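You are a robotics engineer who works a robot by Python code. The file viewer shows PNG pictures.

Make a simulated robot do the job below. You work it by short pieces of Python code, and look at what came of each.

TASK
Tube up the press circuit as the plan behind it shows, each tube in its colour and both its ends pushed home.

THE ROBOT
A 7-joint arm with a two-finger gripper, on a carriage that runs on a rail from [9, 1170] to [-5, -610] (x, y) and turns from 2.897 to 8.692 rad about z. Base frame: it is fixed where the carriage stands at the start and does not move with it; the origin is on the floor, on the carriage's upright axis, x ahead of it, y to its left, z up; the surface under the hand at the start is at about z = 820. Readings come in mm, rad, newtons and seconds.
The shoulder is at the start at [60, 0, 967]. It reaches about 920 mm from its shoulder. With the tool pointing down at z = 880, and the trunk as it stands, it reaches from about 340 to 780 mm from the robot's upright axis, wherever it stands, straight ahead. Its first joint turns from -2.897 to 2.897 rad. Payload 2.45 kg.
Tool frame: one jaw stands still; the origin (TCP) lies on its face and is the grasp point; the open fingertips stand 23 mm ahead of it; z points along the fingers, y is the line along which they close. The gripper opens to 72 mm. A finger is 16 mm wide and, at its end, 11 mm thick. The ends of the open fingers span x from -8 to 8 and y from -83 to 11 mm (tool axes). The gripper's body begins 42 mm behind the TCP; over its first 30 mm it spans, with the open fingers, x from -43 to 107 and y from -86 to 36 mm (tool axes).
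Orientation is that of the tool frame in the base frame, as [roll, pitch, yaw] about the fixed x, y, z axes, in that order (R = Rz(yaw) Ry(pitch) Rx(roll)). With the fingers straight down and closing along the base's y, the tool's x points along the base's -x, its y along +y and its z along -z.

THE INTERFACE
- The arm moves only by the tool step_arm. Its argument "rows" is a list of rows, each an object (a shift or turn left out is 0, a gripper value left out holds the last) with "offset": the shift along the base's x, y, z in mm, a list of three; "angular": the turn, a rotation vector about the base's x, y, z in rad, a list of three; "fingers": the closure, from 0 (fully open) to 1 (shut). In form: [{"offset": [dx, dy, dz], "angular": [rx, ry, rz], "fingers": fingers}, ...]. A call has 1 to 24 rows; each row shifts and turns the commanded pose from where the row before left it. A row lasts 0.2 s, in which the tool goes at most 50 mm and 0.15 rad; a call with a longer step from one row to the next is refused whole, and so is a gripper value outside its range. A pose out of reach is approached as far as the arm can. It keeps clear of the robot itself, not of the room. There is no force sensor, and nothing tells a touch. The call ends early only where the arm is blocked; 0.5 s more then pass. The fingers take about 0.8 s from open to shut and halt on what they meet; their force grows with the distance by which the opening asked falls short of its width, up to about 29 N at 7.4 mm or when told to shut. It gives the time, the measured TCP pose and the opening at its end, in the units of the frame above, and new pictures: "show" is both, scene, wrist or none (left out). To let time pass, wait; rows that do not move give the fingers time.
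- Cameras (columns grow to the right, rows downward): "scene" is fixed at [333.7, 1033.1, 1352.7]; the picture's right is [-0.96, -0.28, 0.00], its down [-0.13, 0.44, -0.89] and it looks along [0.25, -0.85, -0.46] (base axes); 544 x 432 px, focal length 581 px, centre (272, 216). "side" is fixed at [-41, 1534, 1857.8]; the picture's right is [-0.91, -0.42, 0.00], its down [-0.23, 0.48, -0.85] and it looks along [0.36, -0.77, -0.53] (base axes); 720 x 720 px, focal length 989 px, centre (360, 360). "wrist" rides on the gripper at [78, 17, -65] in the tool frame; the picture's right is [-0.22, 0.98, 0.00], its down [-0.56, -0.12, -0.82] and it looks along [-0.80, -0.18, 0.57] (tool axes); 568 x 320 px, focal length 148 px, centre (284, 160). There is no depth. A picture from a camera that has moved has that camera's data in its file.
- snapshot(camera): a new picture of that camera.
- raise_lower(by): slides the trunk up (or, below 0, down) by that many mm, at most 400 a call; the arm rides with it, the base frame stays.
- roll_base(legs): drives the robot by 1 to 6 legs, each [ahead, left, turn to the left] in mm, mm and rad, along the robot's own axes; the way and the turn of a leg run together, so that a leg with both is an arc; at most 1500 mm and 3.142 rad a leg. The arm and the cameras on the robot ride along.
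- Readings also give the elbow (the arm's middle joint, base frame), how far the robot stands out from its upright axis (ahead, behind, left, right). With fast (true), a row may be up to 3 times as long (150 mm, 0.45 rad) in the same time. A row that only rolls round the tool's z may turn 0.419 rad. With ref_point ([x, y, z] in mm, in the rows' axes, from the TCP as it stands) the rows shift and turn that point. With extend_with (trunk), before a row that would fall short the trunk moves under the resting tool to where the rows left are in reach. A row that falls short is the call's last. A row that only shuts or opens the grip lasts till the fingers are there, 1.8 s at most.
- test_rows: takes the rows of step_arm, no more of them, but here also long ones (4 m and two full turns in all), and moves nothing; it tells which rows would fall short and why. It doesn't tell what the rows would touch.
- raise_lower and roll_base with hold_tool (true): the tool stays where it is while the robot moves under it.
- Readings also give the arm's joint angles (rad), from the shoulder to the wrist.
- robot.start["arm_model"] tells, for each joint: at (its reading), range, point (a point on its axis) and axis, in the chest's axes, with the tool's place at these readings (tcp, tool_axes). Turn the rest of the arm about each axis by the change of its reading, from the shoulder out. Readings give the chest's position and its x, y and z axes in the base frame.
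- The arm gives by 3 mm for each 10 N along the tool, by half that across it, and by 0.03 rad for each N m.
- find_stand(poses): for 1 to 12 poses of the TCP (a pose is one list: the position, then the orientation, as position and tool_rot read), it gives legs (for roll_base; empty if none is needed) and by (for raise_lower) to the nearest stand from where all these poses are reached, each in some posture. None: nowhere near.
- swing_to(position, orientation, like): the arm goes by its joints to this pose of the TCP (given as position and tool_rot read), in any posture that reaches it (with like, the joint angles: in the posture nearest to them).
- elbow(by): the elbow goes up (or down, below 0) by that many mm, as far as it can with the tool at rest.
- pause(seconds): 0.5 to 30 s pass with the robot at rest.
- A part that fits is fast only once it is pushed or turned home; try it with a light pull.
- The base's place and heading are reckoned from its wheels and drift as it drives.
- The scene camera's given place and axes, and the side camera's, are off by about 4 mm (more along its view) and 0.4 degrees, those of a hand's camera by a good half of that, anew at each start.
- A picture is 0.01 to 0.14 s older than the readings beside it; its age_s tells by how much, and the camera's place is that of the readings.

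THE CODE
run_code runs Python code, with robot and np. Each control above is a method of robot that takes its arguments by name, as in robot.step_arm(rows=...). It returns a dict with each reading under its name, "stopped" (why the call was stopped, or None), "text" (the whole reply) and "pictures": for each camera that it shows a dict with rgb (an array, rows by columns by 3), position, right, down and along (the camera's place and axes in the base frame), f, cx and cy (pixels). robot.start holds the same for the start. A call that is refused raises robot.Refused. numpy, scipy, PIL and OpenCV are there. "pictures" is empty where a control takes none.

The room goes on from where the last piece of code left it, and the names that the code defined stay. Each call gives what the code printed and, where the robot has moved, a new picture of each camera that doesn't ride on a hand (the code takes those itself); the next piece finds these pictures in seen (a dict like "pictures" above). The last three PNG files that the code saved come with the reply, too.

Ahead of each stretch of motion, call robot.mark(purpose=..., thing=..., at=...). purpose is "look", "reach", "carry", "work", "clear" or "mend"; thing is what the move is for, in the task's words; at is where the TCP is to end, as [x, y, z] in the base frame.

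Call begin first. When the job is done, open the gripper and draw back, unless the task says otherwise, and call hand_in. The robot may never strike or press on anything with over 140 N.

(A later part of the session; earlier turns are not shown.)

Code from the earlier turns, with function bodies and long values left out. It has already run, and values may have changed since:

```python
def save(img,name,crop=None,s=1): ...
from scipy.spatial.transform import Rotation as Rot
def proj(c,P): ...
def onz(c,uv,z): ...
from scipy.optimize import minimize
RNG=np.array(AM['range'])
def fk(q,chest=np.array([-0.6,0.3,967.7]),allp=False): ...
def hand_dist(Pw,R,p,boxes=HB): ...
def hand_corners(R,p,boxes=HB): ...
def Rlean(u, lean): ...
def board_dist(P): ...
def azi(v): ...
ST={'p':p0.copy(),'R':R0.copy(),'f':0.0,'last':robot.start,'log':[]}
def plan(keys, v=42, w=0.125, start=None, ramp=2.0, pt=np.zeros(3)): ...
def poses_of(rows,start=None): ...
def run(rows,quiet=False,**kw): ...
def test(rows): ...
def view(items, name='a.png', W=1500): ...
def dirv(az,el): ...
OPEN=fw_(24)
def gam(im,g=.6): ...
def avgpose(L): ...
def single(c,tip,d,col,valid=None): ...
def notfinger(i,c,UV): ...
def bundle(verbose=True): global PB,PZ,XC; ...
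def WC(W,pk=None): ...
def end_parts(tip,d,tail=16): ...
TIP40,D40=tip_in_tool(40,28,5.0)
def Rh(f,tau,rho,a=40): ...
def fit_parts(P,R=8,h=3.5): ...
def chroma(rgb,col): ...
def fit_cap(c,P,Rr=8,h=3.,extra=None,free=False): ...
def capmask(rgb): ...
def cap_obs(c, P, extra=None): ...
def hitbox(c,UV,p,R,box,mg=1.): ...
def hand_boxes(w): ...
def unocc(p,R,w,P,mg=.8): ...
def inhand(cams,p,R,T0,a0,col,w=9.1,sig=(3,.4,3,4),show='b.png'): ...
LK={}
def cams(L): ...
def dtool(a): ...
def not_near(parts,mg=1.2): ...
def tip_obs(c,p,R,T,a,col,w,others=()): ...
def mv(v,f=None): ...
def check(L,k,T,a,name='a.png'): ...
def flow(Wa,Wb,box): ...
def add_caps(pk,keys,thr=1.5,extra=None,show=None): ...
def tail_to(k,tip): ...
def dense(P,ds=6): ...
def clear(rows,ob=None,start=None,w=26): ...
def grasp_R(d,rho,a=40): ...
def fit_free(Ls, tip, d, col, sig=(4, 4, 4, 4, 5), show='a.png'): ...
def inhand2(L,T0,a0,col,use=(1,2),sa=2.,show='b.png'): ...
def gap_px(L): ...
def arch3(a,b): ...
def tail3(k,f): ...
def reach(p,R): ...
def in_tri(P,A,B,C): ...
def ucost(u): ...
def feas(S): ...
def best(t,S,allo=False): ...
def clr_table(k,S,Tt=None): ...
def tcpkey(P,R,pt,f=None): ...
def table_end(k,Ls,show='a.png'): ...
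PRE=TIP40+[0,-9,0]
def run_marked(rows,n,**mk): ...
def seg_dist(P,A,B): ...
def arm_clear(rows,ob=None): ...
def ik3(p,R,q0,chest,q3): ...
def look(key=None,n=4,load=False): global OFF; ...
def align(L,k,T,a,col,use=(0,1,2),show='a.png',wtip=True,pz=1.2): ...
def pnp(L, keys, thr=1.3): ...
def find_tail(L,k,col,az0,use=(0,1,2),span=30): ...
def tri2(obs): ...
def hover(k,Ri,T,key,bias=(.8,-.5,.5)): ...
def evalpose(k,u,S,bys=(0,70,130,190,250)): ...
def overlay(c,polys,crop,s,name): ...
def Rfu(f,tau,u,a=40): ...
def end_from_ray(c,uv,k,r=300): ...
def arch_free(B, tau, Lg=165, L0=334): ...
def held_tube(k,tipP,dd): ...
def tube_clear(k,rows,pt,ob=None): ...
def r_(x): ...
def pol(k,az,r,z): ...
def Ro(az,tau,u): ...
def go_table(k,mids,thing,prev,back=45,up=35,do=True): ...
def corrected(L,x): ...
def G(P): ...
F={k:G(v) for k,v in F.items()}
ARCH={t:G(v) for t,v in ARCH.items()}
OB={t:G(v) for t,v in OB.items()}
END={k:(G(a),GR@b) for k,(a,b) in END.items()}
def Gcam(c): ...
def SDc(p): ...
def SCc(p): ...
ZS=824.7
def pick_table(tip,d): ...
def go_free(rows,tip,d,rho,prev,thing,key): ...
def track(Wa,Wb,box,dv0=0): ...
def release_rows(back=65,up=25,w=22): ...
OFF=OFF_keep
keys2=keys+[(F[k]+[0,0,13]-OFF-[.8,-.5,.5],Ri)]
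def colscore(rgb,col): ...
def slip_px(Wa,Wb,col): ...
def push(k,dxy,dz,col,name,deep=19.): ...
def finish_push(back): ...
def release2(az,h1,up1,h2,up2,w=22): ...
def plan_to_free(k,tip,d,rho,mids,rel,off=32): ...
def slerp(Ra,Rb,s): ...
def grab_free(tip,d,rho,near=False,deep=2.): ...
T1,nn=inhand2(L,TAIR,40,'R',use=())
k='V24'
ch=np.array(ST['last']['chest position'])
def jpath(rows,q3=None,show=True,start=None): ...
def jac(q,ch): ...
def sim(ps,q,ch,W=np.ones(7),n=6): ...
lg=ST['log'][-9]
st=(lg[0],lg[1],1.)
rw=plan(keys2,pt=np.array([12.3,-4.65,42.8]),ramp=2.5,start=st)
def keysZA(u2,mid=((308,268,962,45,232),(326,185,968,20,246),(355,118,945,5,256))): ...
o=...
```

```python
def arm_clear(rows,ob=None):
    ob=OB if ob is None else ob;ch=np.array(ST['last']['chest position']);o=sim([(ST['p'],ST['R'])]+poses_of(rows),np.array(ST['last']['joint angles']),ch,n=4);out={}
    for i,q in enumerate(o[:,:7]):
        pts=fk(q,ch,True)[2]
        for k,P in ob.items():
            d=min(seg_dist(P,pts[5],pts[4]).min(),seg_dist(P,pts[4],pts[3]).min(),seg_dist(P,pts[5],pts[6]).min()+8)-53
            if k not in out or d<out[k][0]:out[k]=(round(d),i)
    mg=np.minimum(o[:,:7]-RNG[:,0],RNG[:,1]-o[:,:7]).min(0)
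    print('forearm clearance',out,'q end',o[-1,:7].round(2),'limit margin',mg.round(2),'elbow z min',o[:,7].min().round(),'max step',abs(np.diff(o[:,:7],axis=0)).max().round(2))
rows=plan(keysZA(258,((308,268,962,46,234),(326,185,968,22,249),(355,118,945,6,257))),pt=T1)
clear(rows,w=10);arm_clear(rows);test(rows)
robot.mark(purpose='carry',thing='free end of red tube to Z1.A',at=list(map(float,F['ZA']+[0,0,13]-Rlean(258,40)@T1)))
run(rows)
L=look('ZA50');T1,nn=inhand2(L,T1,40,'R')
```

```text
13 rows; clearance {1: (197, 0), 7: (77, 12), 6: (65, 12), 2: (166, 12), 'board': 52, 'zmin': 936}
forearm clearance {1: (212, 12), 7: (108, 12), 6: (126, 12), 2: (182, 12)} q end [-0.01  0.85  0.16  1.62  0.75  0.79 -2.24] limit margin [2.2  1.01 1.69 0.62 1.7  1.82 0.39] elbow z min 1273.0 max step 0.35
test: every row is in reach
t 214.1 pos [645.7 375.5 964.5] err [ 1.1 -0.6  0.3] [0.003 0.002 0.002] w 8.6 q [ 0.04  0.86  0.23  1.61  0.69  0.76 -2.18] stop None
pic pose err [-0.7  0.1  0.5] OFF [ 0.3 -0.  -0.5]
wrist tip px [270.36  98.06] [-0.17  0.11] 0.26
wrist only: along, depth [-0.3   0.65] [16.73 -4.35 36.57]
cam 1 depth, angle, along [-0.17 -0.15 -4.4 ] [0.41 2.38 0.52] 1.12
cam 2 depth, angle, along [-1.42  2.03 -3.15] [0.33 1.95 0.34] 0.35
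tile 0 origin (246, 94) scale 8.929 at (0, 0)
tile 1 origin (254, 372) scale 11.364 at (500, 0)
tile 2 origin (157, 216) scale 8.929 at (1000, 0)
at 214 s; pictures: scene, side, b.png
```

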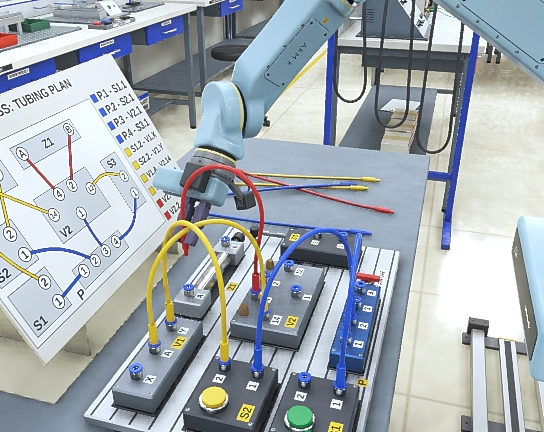

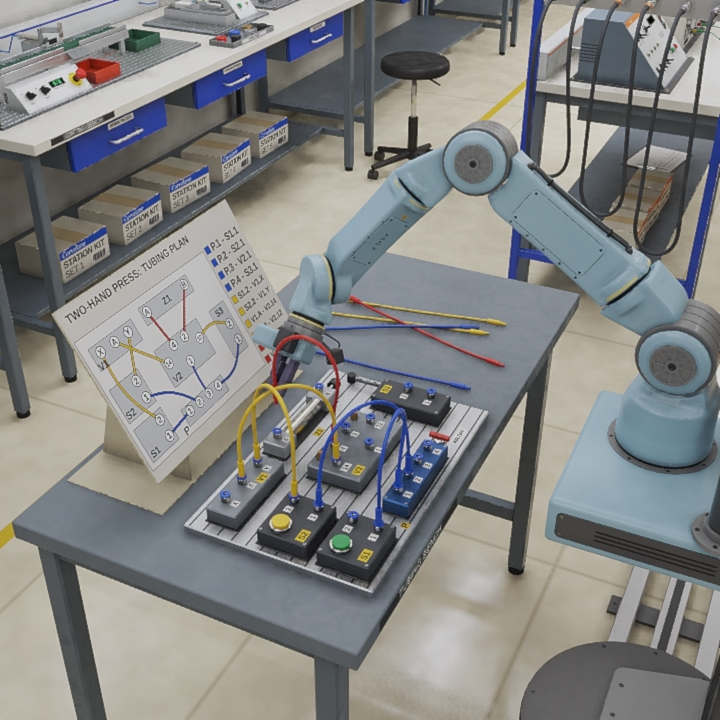

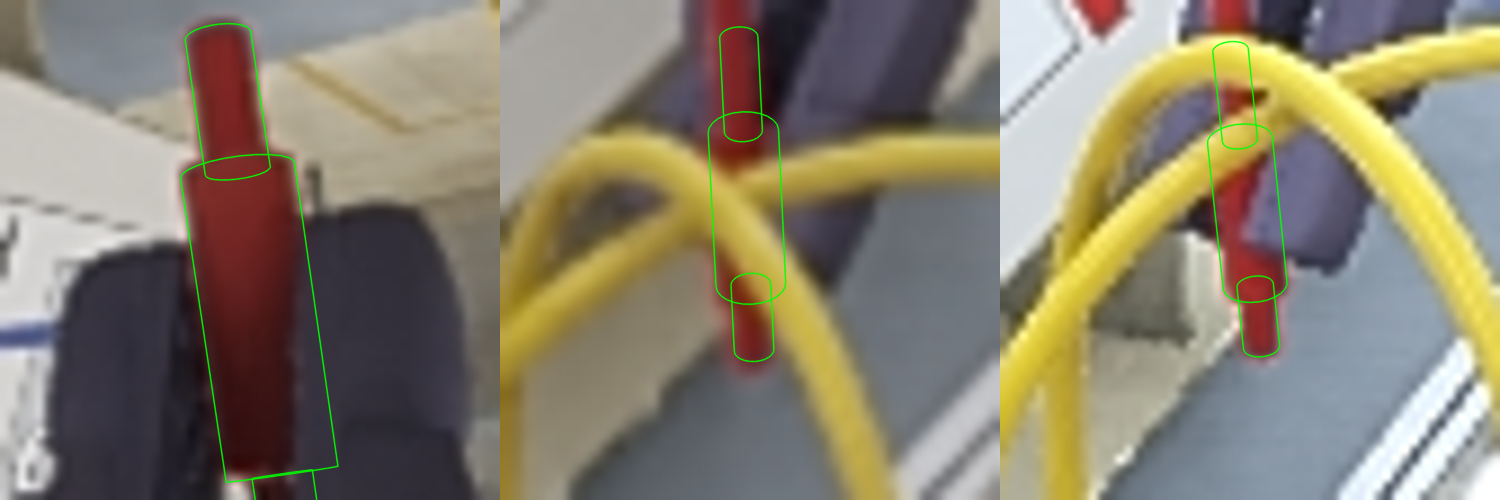

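```python
T=T1.copy();A_=40.;k='ZA'
L=hover(k,Rlean(258,A_),T,'ZAh',bias=(0,-3,1.5))
x=pnp(L,['ZA','V1X','V22','V21','ZB','V1Y','V24'],thr=2.)
D=align(L,k,T,A_,'R',pz=2.5)
D2=align(corrected(L,x),k,T,A_,'R',pz=2.5,show=None)
```

```text
t 215.1 pos [645.7 382.4 925.3] err [ 1.1  0.7 -0.6] [0.003 0.002 0.002] w 8.6 q [ 0.04  0.93  0.24  1.61  0.75  0.71 -2.24] stop None
pic pose err [-1.2  1.6 -0.8] OFF [ 0.5 -0.1 -0.5]
pnp ['ZA'] hand shift [ 1.98 -1.12 -0.52] [-0.0001 -0.0002 -0.    ] sd [0.78 1.68 0.83] res [-0. -0.]
cam 0 cap shift [2.38 0.34] 1.0 tip shift [-0.1  -0.09] [0.05 0.11] 0.25
cam 1 cap shift [-0.18  0.12] 0.5 tip shift [-0.95 -2.43] [0.2  0.39] 0.31
cam 2 cap shift [-0.1  -0.03] 1.3 tip shift [-1.2  -1.77] [0.16 0.29] 0.33
correction [-1.82  1.84  0.05] sd [0.17 0.32 0.32] res [-0.1  0.7 -0.1 -1.4 -0.4 -0.7] tip->hole [ -1.68  -1.78 -11.34]
tile 0 origin (237, 62) scale 8.333 at (0, 0)
tile 1 origin (257, 407) scale 12.5 at (500, 0)
tile 2 origin (162, 256) scale 9.615 at (1000, 0)
cam 0 cap shift [ 0.01 -0.  ] 1.0 tip shift [-0.1  -0.09] [0.05 0.11] 0.25
cam 1 cap shift [-0.17  0.15] 0.5 tip shift [ 0.18 -1.75] [0.19 0.39] 0.3
cam 2 cap shift [-0.09  0.01] 1.3 tip shift [ 0.11 -1.31] [0.15 0.29] 0.31
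correction [ 0.13  0.76 -0.48] sd [0.17 0.31 0.32] res [-0.5  0.7 -0.2 -1.4 -0.4 -0.7] tip->hole [ -1.72  -1.74 -11.36]
at 215 s; pictures: scene, side, a.png
```

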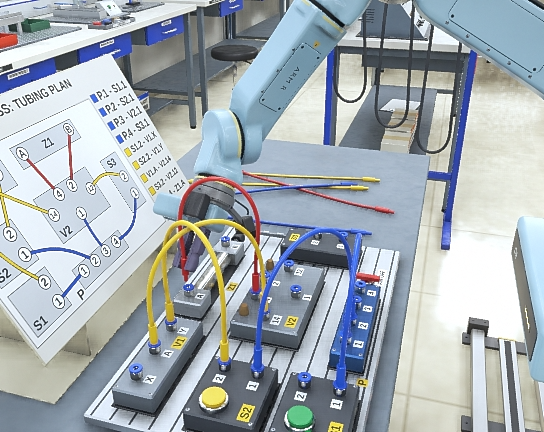

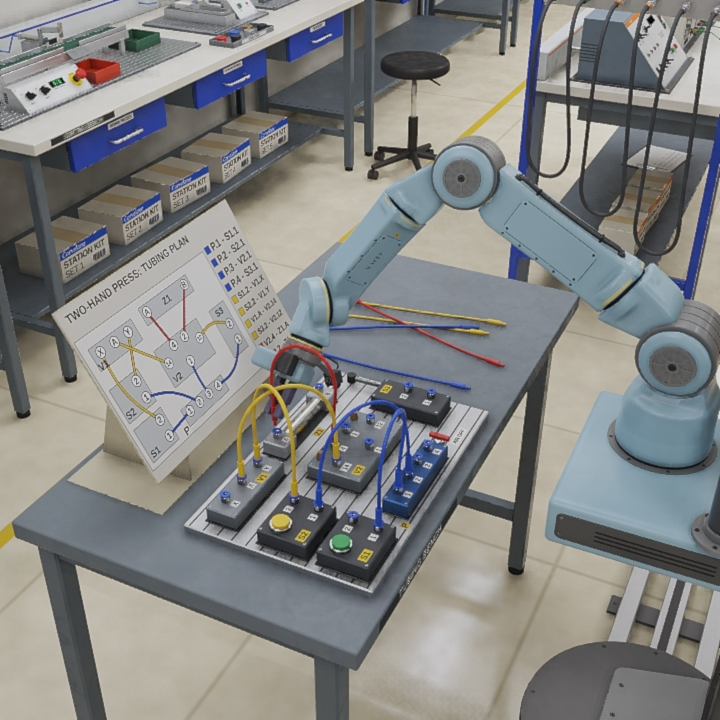

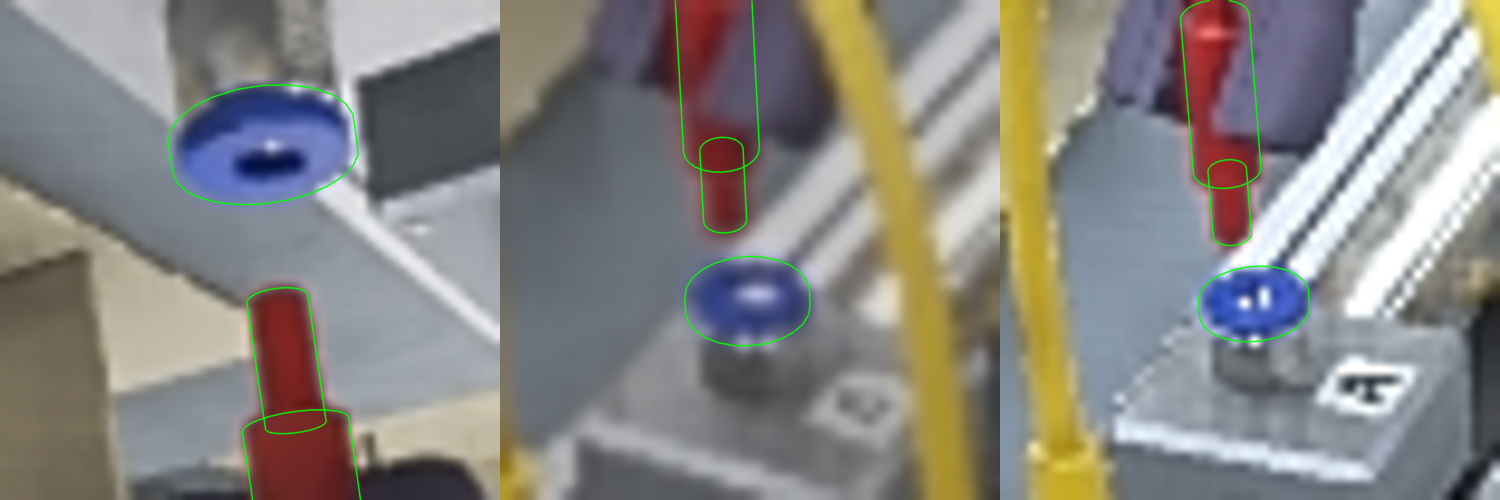

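```python
p=ST['p']+OFF+[-1.7,-1.7,-11.4-12];dd=hand_dist(np.array([F[j]+o for j in F if j!='ZA' for o in([8,0,0],[-8,0,0],[0,8,0],[0,-8,0])]),ST['R'],p,hand_boxes(10));print('fittings',dd.min().round(1),'zmin',hand_corners(ST['R'],p)[:,2].min().round(1))
assert dd.min()>4
push('ZA',(-1.7,-1.7),11.4,'R','red tube in Z1.A')
L=look('ZAs',load=True)
view([(c,F['ZA']+[0,0,8],h) for c,h in zip(cams(L),(30,20,26))],'a.png')
```

```text
fittings 35.0 zmin 877.6
t 216.6 pos [642.7 379.7 911. ] err [-0.2 -0.3  3.5] [0.008 0.002 0.002] w 8.6 q [ 0.06  0.96  0.26  1.61  0.77  0.68 -2.27] stop None
depth after 7 mm: 3.8
pressed: depth 10.0 give 9.0 slip px 0.1 None
t 218.4 pos [644.1 379.8 904.3] err [ 1.2 -0.2 -2.1] [-0.001  0.001 -0.002] w 9.5 q [ 0.06  0.97  0.26  1.61  0.77  0.66 -2.26] stop None
pulled: collar moved px (array([-0.11,  0.2 ]), 0.987)
pic pose err [-0.1  1.  -3.7] OFF [ 0.5 -0.1 -0.5]
tile 0 origin (241, 92) scale 8.333 at (0, 0)
tile 1 origin (257, 407) scale 12.5 at (500, 0)
tile 2 origin (162, 256) scale 9.615 at (1000, 0)
at 218 s; pictures: scene, side, b.png, a.png
```

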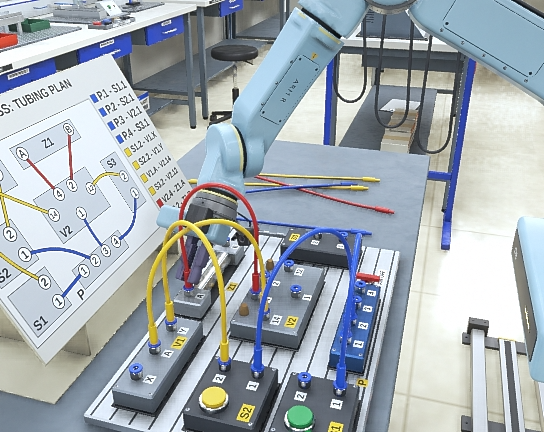

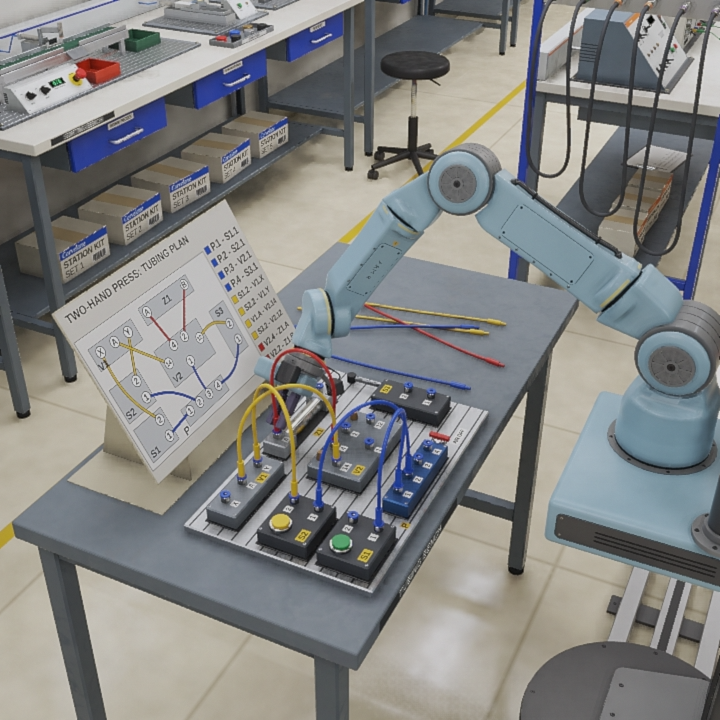

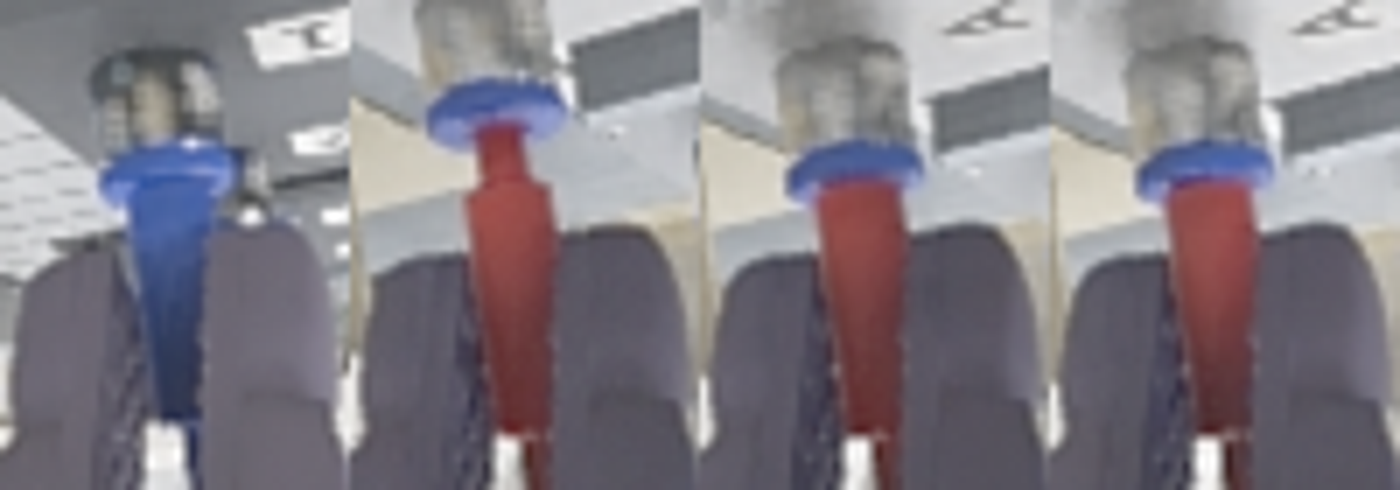

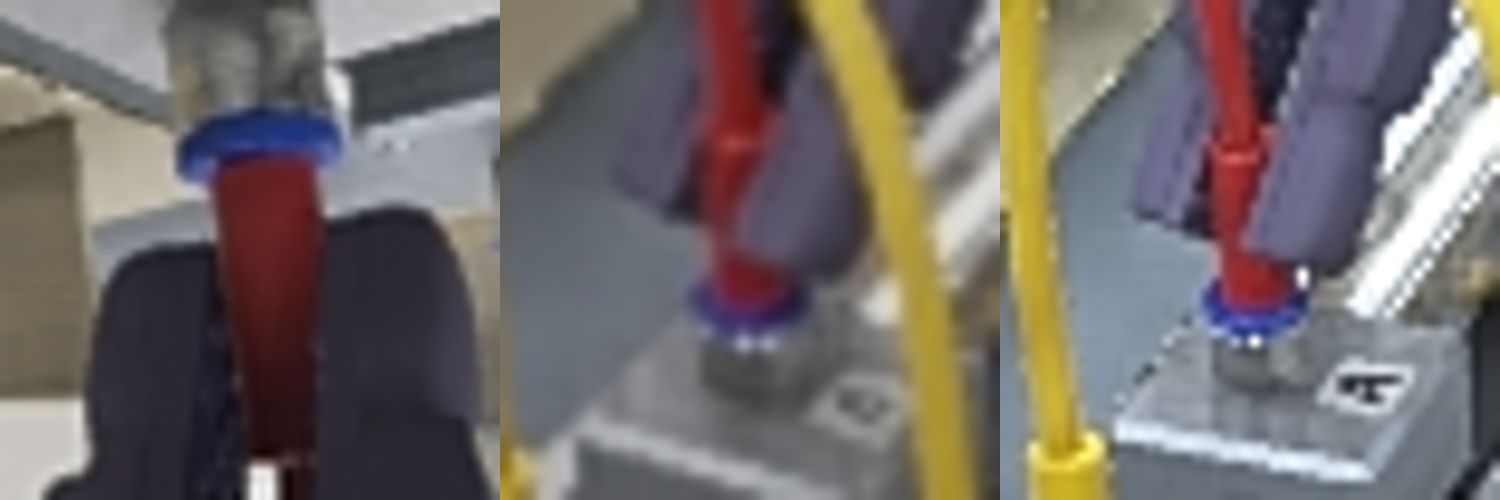

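```python
OB[9]=dense(ARCH[9]);S=[1,2,6,7,9]
print(best(3,S,True));clr_table('P3',S);clr_table('V21',S+[3])
for u in (240,255,270,285):evalpose('P3',u,S,bys=(200,))
print(list(LK))
Lp=LK['R1pre'];c=cams(Lp)[0];print(proj(c,np.array([856,16,825.])))
save(gam(Lp['W']['rgb']),'b.png',s=2.5)
overlay(cams(L)[1],[OB[9]],(240,240,570,470),4,'a.png');
```

```text
[(0.71, 3, 'P3', 255, 330, -75, 'V21', 255), (1.89, 3, 'V21', 195, 255, -15, 'P3', 240)]
P3 {165: 15, 180: 19, 195: 19, 210: 20, 225: 22, 240: 26, 255: 30, 270: 32, 285: 30, 300: 26, 315: 19, 330: 13, 345: 7}
V21 {}
P3   u240 hand  26 |  xx xx xx q4 2.6 q7 -0.4
P3   u255 hand  30 |  99 99 99 q4 2.5 q7 -0.3
P3   u270 hand  32 |  99 99 99 q4 2.4 q7 -3.0
P3   u285 hand  30 |  99 99 99 q4 2.3 q7 -2.8
['w5', 'w6', 'w7', 'w8', 'w9', 'w10', 'w11', 'w12', 'w13', 'w14', 'w15', 'w16', 'w17', 'w18', 'w19', 'w20', 'w21', 'w22', 'w23', 'w24', 'w25', 'w26', 'w27', 'w28', 'w29', 'w30', 'w31', 'w32', 'w33', 'P2end', 'R1pre', 'V24h', 'V24s', 'R1free', 'R1free2', 'R1grab', 'ZA50', 'ZAh', 'ZAs']
[[649.32218156 576.50583827]]
at 218 s; pictures: b.png, a.png
```

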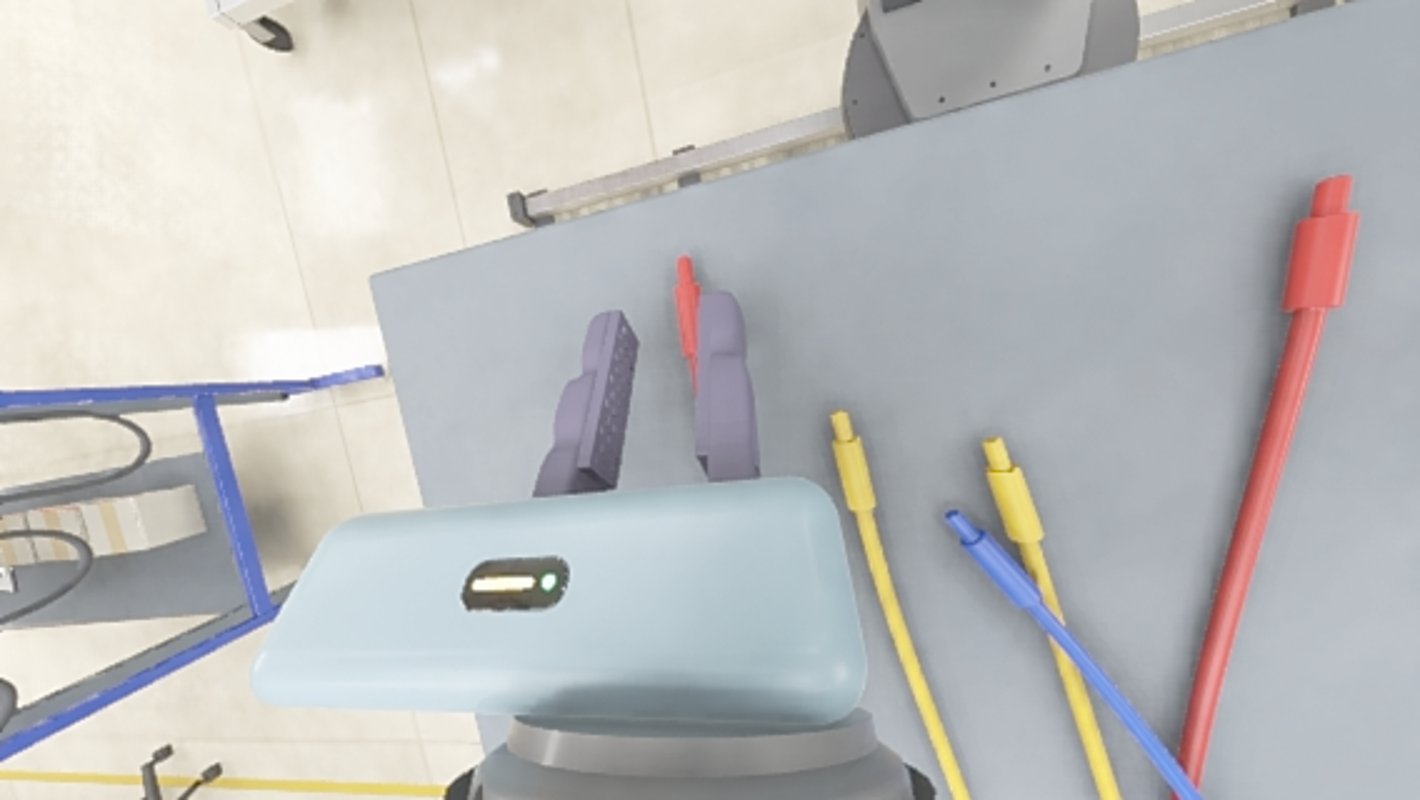

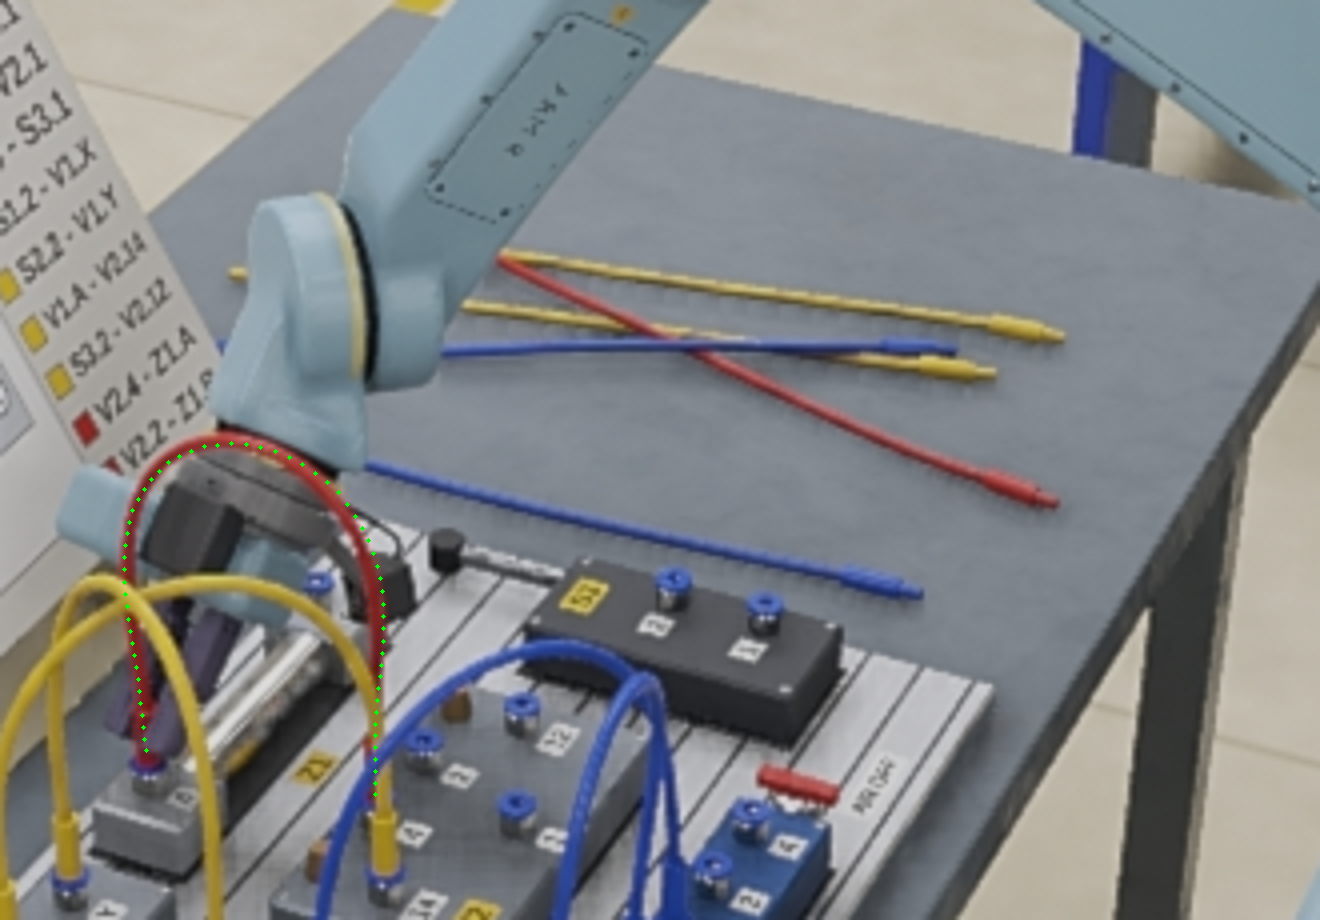

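```python
Lp=LK['R1pre'];c=cams(Lp)[1];sc=colscore(c['rgb'],'B');pts=[]
for u in range(300,345,4):
    v=np.arange(321,335);w=(sc[v,u]-.08).clip(0);pts.append(onz(c,np.array([u+.5,(w@v)/w.sum()+.5]),823.5))
pts=np.array(pts);print(pts.round(1));print(azi(pts[0]-pts[3]),azi(pts[0]-pts[-1]))
g=np.array([856,16,824.7]);its=[(c,np.array([305.,327]),25,end_parts(g,dirv(24,0)))]
for key,Lk in LK.items():
    cw=cams(Lk)[0]
    if (g-cw['position'])@cw['along']>40:
        uv=proj(cw,g)[0]
        if 5<uv[0]<563 and 5<uv[1]<315:print(key,uv.round(),np.linalg.norm(g-cw['position']).round())
for key in('R1free','R1free2','R1grab'):print(key,proj(cams(LK[key])[0],g))
view(its,'a.png')
```

```text
[[818.1   1.8 823.5]
 [809.6   0.3 823.5]
 [801.8  -2.5 823.5]
 [794.4  -6.1 823.5]
 [787.   -9.5 823.5]
 [779.3 -12.6 823.5]
 [772.  -16.3 823.5]
 [764.7 -20.  823.5]
 [757.5 -24.1 823.5]
 [750.3 -28.  823.5]
 [743.  -31.6 823.5]
 [735.7 -35.5 823.5]]
18.5125560345802 24.38457287599329
w5 [184. 138.] 788.0
w6 [189. 127.] 834.0
w7 [230. 102.] 685.0
w8 [226.  98.] 657.0
w9 [104. 120.] 694.0
w10 [104. 138.] 689.0
w12 [114. 122.] 636.0
w13 [115. 134.] 632.0
w18 [243. 125.] 728.0
w19 [245. 130.] 724.0
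w20 [271. 147.] 737.0
w21 [272. 155.] 724.0
w25 [333.  96.] 555.0
w26 [392.  98.] 722.0
w27 [395. 106.] 714.0
R1free [[279.29191483 -26.21866617]]
R1free2 [[272.29994728 -72.01950159]]
R1grab [[ 271.2000742  -104.65930481]]
tile 0 origin (280, 302) scale 14.0 at (0, 0)
at 218 s; pictures: a.png
```

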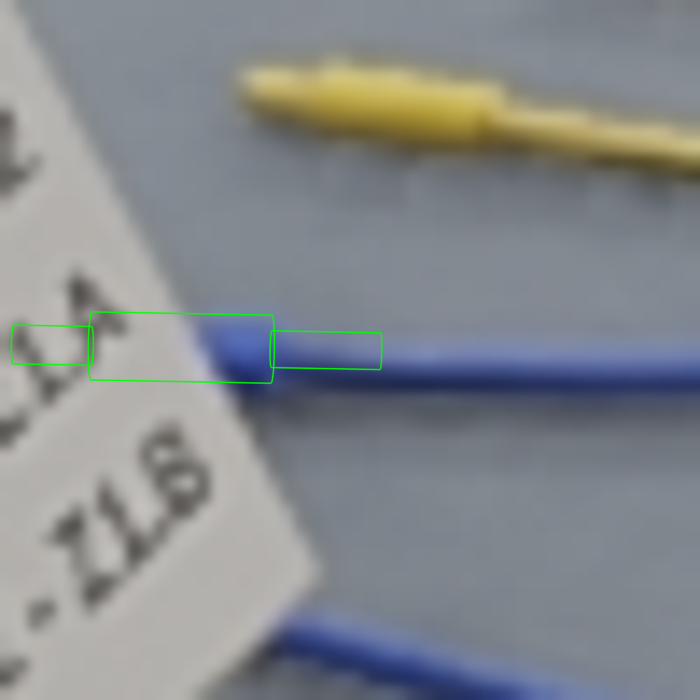

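```python
END['B3f']=(np.array([857.,15,824.7]),dirv(19,0))
def go_table(k,mids,thing,prev,rel=None,do=True,w=.14):
    tip,d=END[k];tip=np.r_[tip[:2],ZS];Rg=Rlean(azi(d),-50)
    rows,st,keys=release_rows(45,35) if rel is None else release2(*rel)
    keys+=mids+[tcpkey(tip+[0,0,30]-OFF,Rg,PRE,OPEN)]
    rows=rows+plan(keys,start=st,w=w);clear(rows[4:],start=poses_of(rows[:4])[-1],w=24);arm_clear(rows)
    if 'every' in test(rows) and do:
        robot.mark(purpose='clear',thing=prev,at=list(map(float,keys[1][0])))
        run_marked(rows,7,purpose='reach',thing=thing,at=list(map(float,tip-Rg@TIP40)))
    return rows
def Rz_(az,pitch,roll):
    # tool z toward az/pitch; roll 0 = camera below, 180 = camera on top
    return Rlean(az+180,90+pitch)@Rot.from_euler('z',roll,degrees=True).as_matrix()
print(np.abs(Rz_(19,-40,180)-Rlean(19,-50)).max(), azi(Rz_(60,-60,30)[:,0]))
mids=[(np.array([625,230,1000.]),Rz_(66,-53,25)),(np.array([660,70,1000.]),Rz_(42,-52,95)),(np.array([760,5,935.]),Rz_(24,-44,160))]
rows=go_table('B3f',mids,'blue tube','red tube at Z1.A',do=False)
ch=np.array(ST['last']['chest position']);o=sim([(ST['p'],ST['R'])]+poses_of(rows),np.array(ST['last']['joint angles']),ch);print(o[::3].round(2))
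qe=o[-1,:7];pe=poses_of(rows)[-1]
T=np.array([12.3,-4.65,42.8]);A_=40.4
def keysP3(tip,f0,u=260,f=328):
    return [(np.r_[tip[:2],ZS+35],Rh(f0,86,0)),(np.array([815,-5,985.]),Rh(f0+8,48,18)),(np.array([660,20,1050.]),Rh(250,28,62)),(np.array([470,200,1030.]),Rh(305,18,98)),(np.array([418,325,965.]),Rfu(f,9,u-2)),(F['P3']+[0,-3,42],Rfu(f,3,u))]
rw=plan(keysP3(END['B3f'][0],199),pt=T,start=pe+(1.,),w=.14);o2=sim([pe]+poses_of(rw,pe),qe,ch);print(len(rw));print(o2[::3].round(2),o2[-1].round(2));clear(rw,start=pe,w=10)
```

```text
1.942890293094024e-16 206.3099324740202
32 rows; clearance {1: (194, 0), 7: (79, 0), 6: (74, 0), 2: (164, 0), 9: (9, 0), 'board': 50, 'zmin': 850}
forearm clearance {1: (198, 2), 7: (94, 2), 6: (113, 2), 2: (175, 2), 9: (38, 2)} q end [ 0.18  1.36 -0.53  0.93  1.51  0.94  1.12] limit margin [2.67 0.7  2.04 0.8  1.36 1.78 0.73] elbow z min 1142.0 max step 0.17
test: every row is in reach
[[   0.05    0.97    0.27    1.62    0.78    0.65   -2.27 1288.77]
 [   0.07    0.95    0.27    1.64    0.78    0.66   -2.28 1296.54]
 [   0.11    0.76    0.18    1.71    0.7     0.81   -2.14 1356.77]
 [   0.15    0.7     0.05    1.76    0.75    0.85   -1.89 1373.87]
 [   0.19    0.71   -0.05    1.77    0.83    0.91   -1.65 1373.52]
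 [   0.19    0.72   -0.14    1.75    0.92    0.94   -1.37 1369.67]
 [   0.18    0.74   -0.24    1.72    0.98    0.97   -1.03 1362.72]
 [   0.15    0.79   -0.35    1.64    0.99    1.03   -0.63 1348.96]
 [   0.14    0.87   -0.43    1.55    1.06    1.07   -0.26 1325.56]
 [   0.13    0.95   -0.48    1.47    1.19    1.07    0.09 1296.52]
 [   0.13    1.06   -0.51    1.35    1.34    1.04    0.47 1257.48]
 [   0.16    1.26   -0.52    1.09    1.47    0.98    0.92 1181.13]]
36
[[   0.16    1.35   -0.55    0.94    1.46    0.94    1.17 1147.13]
 [   0.09    1.33   -0.84    0.73    0.93    1.22    1.57 1162.64]
 [   0.15    1.35   -1.05    0.31    0.54    1.65    1.55 1158.56]
 [  -0.11    1.1    -1.      1.      0.6     1.22    1.04 1253.41]
 [  -0.19    0.91   -0.89    1.33    0.67    0.89    0.59 1318.9 ]
 [  -0.13    0.7    -0.68    1.6     0.76    0.6     0.09 1381.17]
 [   0.12    0.49   -0.3     1.86    0.94    0.4    -0.54 1430.35]
 [   0.44    0.39    0.03    2.05    1.17    0.5    -1.29 1449.86]
 [   0.58    0.37    0.15    2.17    1.1     0.74   -1.76 1455.05]
 [   0.63    0.36    0.25    2.25    0.95    0.89   -2.08 1456.87]
 [   0.57    0.37    0.36    2.34    0.88    0.87   -2.33 1455.24]
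 [   0.44    0.54    0.49    2.39    1.01    0.65   -2.62 1420.88]] [   0.44    0.65    0.57    2.44    1.4     0.44   -2.96 1393.49]
36 rows; clearance {1: (72, 35), 7: (115, 35), 6: (206, 35), 2: (39, 35), 9: (88, 35), 'board': 59, 'zmin': 851}
at 218 s; pictures: scene, side
```

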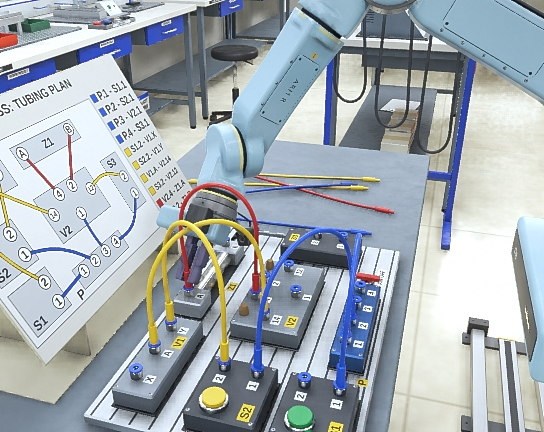

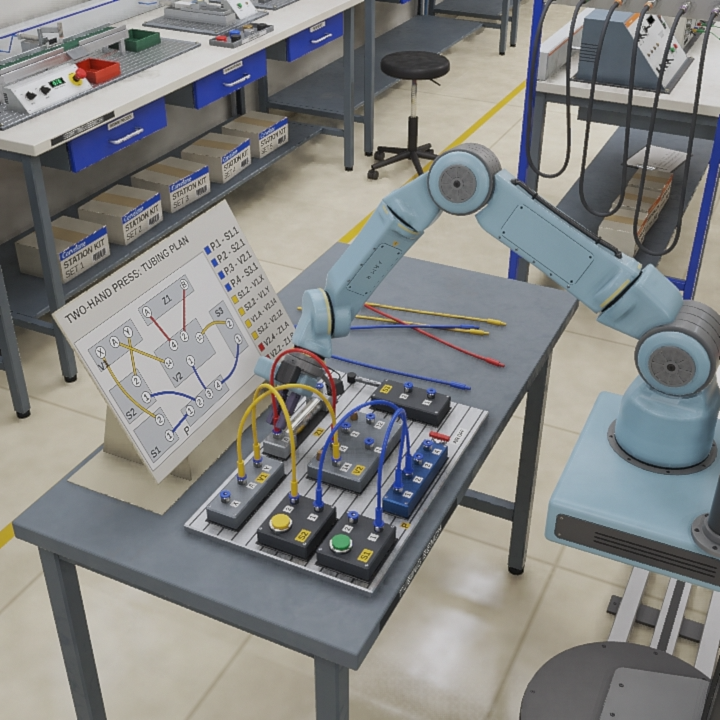

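```python
rows=go_table('B3f',mids,'blue tube','red tube at Z1.A')
L=look('B3pre')
tip,d=END['B3f'];tip,d=fit_free([(L,0)],np.r_[tip[:2],ZS],d,'B',sig=(5,5,.3,6,1.0));print(tip,azi(d),L['pose'][0]-ST['p'])
save(gam(L['W']['rgb']),'b.png',s=2)
```

```text
32 rows; clearance {1: (194, 0), 7: (79, 0), 6: (74, 0), 2: (164, 0), 9: (9, 0), 'board': 50, 'zmin': 850}
forearm clearance {1: (198, 2), 7: (94, 2), 6: (113, 2), 2: (175, 2), 9: (38, 2)} q end [ 0.18  1.36 -0.53  0.93  1.51  0.94  1.12] limit margin [2.67 0.7  2.04 0.8  1.36 1.78 0.73] elbow z min 1142.0 max step 0.17
test: every row is in reach
t 224.2 pos [ 660.8   68.1 1000.5] err [-0.  -0.4  0.5] [0.002 0.001 0.002] w 22.1 q [ 0.16  0.8  -0.35  1.64  0.99  1.03 -0.64] stop None
t 227.7 pos [822.   -9.8 870.7] err [-0.8  1.5 -0.4] [-0.004  0.    -0.002] w 23.7 q [ 0.19  1.36 -0.51  0.94  1.51  0.92  1.11] stop None
pic pose err [-0.9  1.6 -1.2] OFF [ 0.5 -0.  -0.4]
end [853.1  15.6 824.7  21.1  -1.9] sd [0.15 0.13 0.3  0.57 2.16] rms 0.28
tile 0 origin (240, 99) scale 10.606 at (0, 0)
[853.05826709  15.60565267 824.67428638] 21.100759807759665 [-0.14399043  0.75989225 -0.61317248]
at 228 s; pictures: scene, side, a.png, b.png
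```

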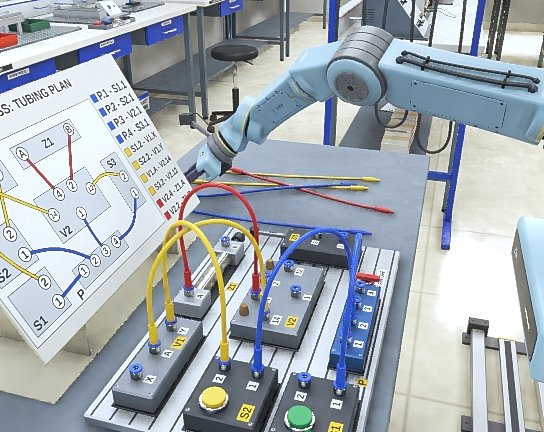

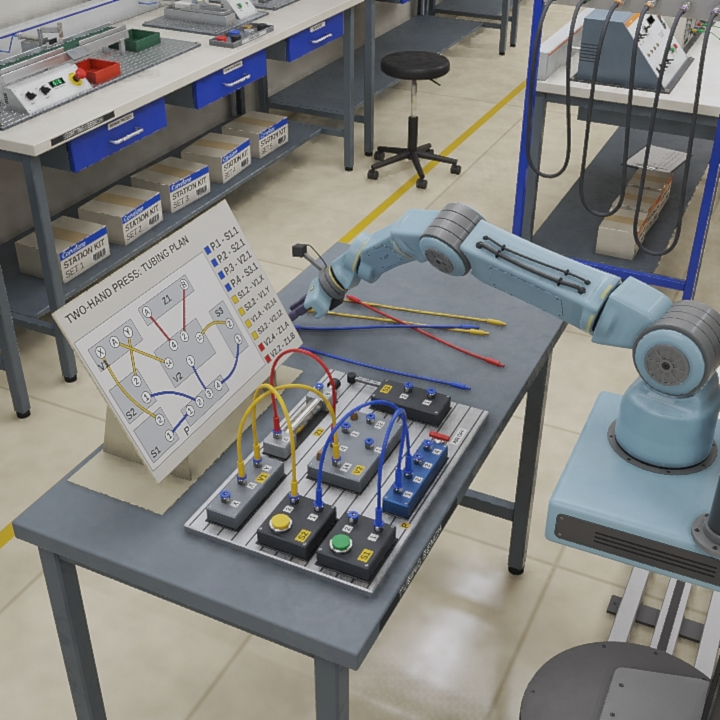

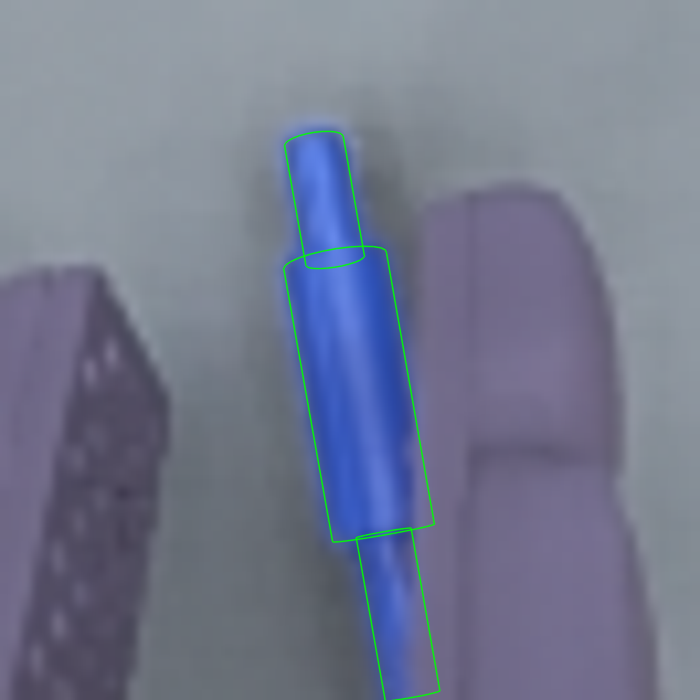

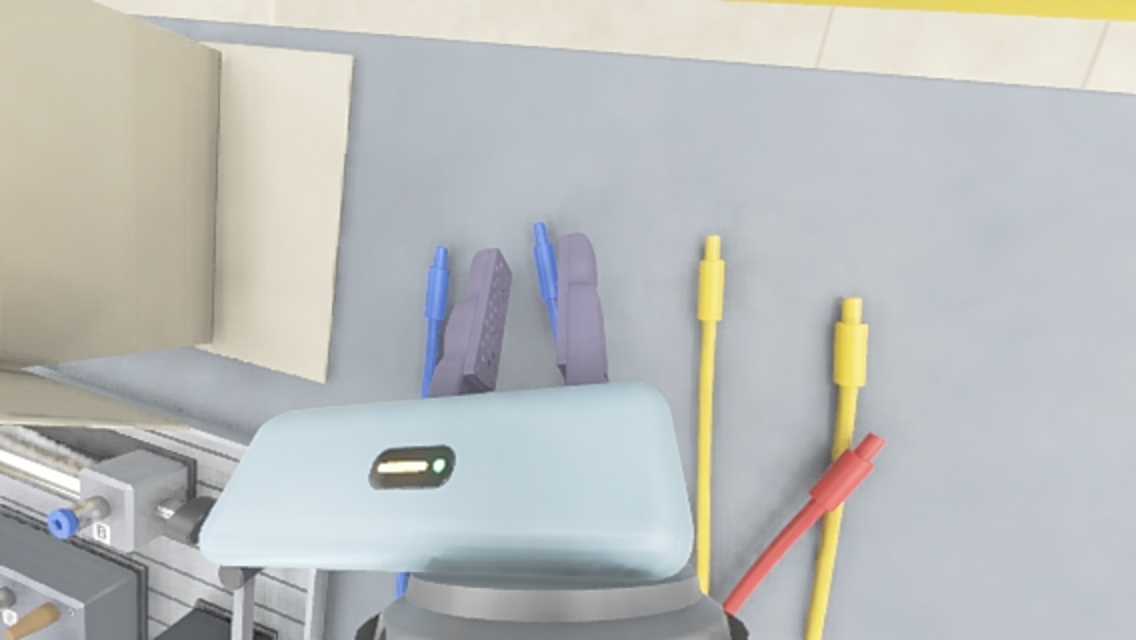

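```python
robot.mark(purpose='reach',thing='blue tube',at=list(map(float,tip-Rlean(azi(d),-50)@TIP40)))
OFF_keep=OFF.copy();OFF=L['pose'][0]-ST['p']
Rg=pick_table(tip,d);OFF=OFF_keep
import types
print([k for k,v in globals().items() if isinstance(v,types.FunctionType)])
```

```text
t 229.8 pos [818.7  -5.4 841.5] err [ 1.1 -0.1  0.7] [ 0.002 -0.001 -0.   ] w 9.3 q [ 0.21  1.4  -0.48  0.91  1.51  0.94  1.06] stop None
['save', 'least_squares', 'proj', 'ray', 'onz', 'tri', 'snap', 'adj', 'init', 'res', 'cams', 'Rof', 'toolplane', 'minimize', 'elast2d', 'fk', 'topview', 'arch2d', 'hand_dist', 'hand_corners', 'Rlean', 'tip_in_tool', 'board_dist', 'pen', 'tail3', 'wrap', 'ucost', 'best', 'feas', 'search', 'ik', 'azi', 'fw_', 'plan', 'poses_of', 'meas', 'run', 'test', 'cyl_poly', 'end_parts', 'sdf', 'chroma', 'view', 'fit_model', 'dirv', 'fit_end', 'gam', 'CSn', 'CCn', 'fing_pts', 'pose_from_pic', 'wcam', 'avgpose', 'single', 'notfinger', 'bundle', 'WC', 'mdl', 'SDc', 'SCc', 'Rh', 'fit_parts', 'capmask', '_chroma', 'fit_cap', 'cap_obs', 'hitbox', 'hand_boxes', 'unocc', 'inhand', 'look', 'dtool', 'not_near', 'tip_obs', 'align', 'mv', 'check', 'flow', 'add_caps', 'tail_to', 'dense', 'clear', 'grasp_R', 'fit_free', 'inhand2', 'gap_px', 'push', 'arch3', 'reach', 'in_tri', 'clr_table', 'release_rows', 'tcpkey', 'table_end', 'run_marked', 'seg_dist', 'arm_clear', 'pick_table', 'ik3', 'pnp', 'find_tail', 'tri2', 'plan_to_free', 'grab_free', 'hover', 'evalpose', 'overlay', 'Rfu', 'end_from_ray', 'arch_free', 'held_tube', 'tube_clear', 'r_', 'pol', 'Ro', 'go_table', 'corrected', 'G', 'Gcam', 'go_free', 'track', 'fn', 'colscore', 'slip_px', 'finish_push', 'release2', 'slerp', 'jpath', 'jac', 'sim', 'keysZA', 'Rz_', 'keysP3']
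at 230 s; pictures: scene, side
```

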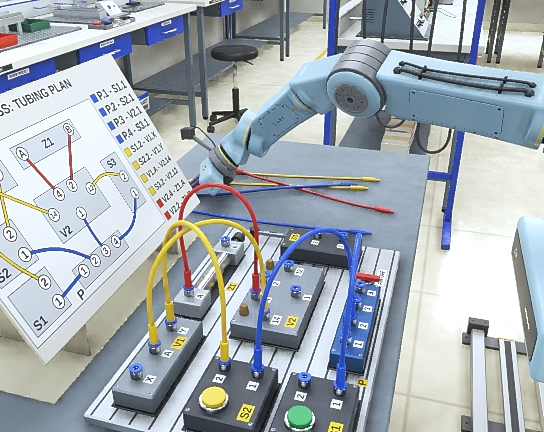

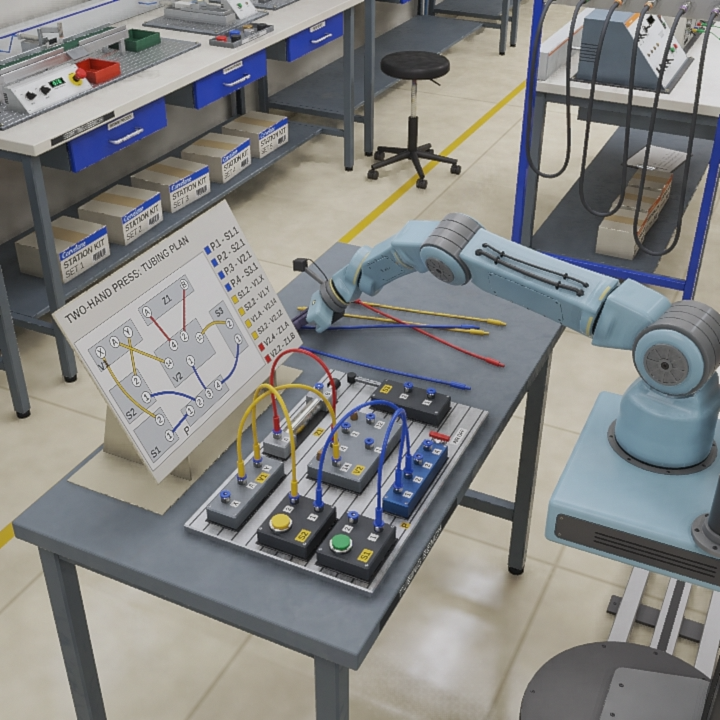

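```python
def tail2d(tau,kg):
    n=16;ds=334/n;t0=np.radians(tau)
    def pts(th):
        seg=np.r_[38,np.full(n,ds),38];a=np.r_[t0,th,th[-1]]
        return np.r_[[[0,0]],np.cumsum(np.c_[seg*np.sin(a),seg*np.cos(a)],0)],seg
    def E(th):
        P,seg=pts(th);m=seg*np.r_[1,np.ones(n),1.6];dth=np.diff(np.r_[t0,th]);return (dth**2/np.r_[ds/2,np.full(n-1,ds)]).sum()*50+kg*1e-5*(m*(P[1:,1]+P[:-1,1])/2).sum()
    return pts(minimize(E,np.linspace(t0+.1,2.2,n),method='BFGS').x)[0]
for kg in(2,3,4,5,6):print(kg,tail2d(0,kg)[-1].round(),tail2d(0,kg)[:,1].max().round())
```

```text
2 [315. 103.] 139.0
3 [280. -52.] 102.0
4 [ 237. -118.] 89.0
5 [ 205. -154.] 81.0
6 [ 182. -177.] 77.0
at 230 s; pictures: none, as the robot has not moved
```

```python
TAUS=np.array([0,5,10,20,30,45,60,90.]);TT=np.array([tail2d(t,2.16) for t in TAUS]);print(TT[:,-1].round())
def tail_of(tipP,dd,f=None):
    tau=np.degrees(np.arccos(np.clip(-dd[2],-1,1)));P=np.array([[np.interp(tau,TAUS,TT[:,i,j]) for j in(0,1)] for i in range(TT.shape[1])])
    g=dirv(azi(-dd) if (tau>2.5 or f is None) else f,0);return dense(tipP+np.outer(P[:,0],g)+np.outer(P[:,1],[0,0,1]))
def carry_check(rows,T,f,every=3):
    ps=poses_of(rows);ch=np.array(ST['last']['chest position']);o=sim([(ST['p'],ST['R'])]+ps,np.array(ST['last']['joint angles']),ch,n=4)
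    for i in list(range(1,len(ps),every))+[len(ps)-1]:
        p,R=ps[i];P=tail_of(p+R@T,R@dtool(40.4),f);pts=fk(o[i,:7],ch,True)[2]
        arm=min(seg_dist(P,pts[j],pts[j+1]).min() for j in(2,3,4,5))-53
        print(i,'tip',(p+R@T).round(),'end',P[-1].round(),'hand',int(hand_dist(P[9:],R,p,hand_boxes(10)).min()-3),'arm',int(arm),'board',int(board_dist(P).min()),'tubes',int(min(np.linalg.norm(P[:,None]-Q[None],axis=2).min() for t,Q in OB.items())-6),o[i,:7].round(2))
f0=azi(d)+180
def keysP3(u=260,f=328,m3=(650,10,1030,250,28,62),m4=(470,170,1000,305,16,98),m5=(418,315,950,9)):
    return [(np.r_[tip[:2]-[3,1],ZS+35],Rh(f0,86,0)),(np.array([785,-10,985.]),Rh(f0+6,52,16)),(np.array(m3[:3],float),Rh(*m3[3:])),(np.array(m4[:3],float),Rh(*m4[3:])),(np.array(m5[:3],float),Rfu(f,m5[3],u-2)),(F['P3']+[0,-3,42],Rfu(f,3,u)),(F['P3']+[0,0,13],Rlean(u,A_))]
for kw in(dict(),dict(m4=(470,170,1000,310,10,110)),dict(m3=(650,10,1020,255,22,80),m4=(480,170,985,315,10,115),m5=(420,310,940,6)),dict(u=255),dict(m4=(470,170,1000,305,16,80)),dict(u=268,f=335),dict(m4=(470,170,1000,300,22,120),m3=(650,10,1020,250,28,85))):
    rw=plan(keysP3(**kw),pt=T,w=.14);rw2=rw+[mv([0,0,-8])]*3;print(kw,len(rw));arm_clear(rw2)
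```

```text
[[ 313.   66.]
 [ 319.   37.]
 [ 323.   11.]
 [ 326.  -36.]
 [ 326.  -79.]
 [ 318. -137.]
 [ 303. -189.]
 [ 255. -280.]]
{} 37
forearm clearance {1: (119, 39), 7: (164, 39), 6: (257, 37), 2: (94, 39), 9: (147, 39)} q end [ 0.73  1.07  0.98  2.46  0.69 -0.22 -2.1 ] limit margin [1.75 0.68 1.56 0.1  1.38 1.49 0.89] elbow z min 1133.0 max step 0.25
{'m4': (470, 170, 1000, 310, 10, 110)} 38
forearm clearance {1: (119, 40), 7: (164, 40), 6: (257, 38), 2: (94, 40), 9: (147, 40)} q end [ 0.72  1.06  0.97  2.46  0.65 -0.21 -2.06] limit margin [1.76 0.68 1.57 0.1  1.38 1.5  0.92] elbow z min 1133.0 max step 0.25
{'m3': (650, 10, 1020, 255, 22, 80), 'm4': (480, 170, 985, 315, 10, 115), 'm5': (420, 310, 940, 6)} 40
forearm clearance {1: (119, 42), 7: (164, 42), 6: (257, 40), 2: (94, 42), 9: (147, 42)} q end [ 0.69  1.03  0.93  2.46  0.37 -0.18 -1.79] limit margin [1.72 0.68 1.55 0.1  1.38 1.49 1.07] elbow z min 1133.0 max step 0.19
{'u': 255} 37
forearm clearance {1: (118, 39), 7: (167, 39), 6: (259, 38), 2: (93, 39), 9: (152, 39)} q end [ 0.77  1.13  1.05  2.49  0.78 -0.37 -2.06] limit margin [1.76 0.68 1.49 0.07 1.38 1.49 0.89] elbow z min 1133.0 max step 0.29
{'m4': (470, 170, 1000, 305, 16, 80)} 37
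forearm clearance {1: (119, 39), 7: (164, 39), 6: (257, 37), 2: (94, 39), 9: (147, 39)} q end [ 0.72  1.06  0.97  2.46  0.64 -0.21 -2.05] limit margin [1.71 0.68 1.57 0.1  1.38 1.49 0.94] elbow z min 1133.0 max step 0.24
{'u': 268, 'f': 335} 38
forearm clearance {1: (120, 40), 7: (157, 40), 6: (253, 40), 2: (94, 40), 9: (138, 40)} q end [ 0.67  1.    0.88  2.4   0.51 -0.   -2.12] limit margin [1.74 0.68 1.63 0.16 1.38 1.49 0.89] elbow z min 1133.0 max step 0.24
{'m4': (470, 170, 1000, 300, 22, 120), 'm3': (650, 10, 1020, 250, 28, 85)} 38
forearm clearance {1: (119, 40), 7: (164, 40), 6: (257, 38), 2: (94, 40), 9: (147, 40)} q end [ 0.7   1.03  0.93  2.46  0.39 -0.18 -1.8 ] limit margin [1.61 0.68 1.54 0.1  1.38 1.49 1.11] elbow z min 1133.0 max step 0.25
at 230 s; pictures: none, as the robot has not moved
```

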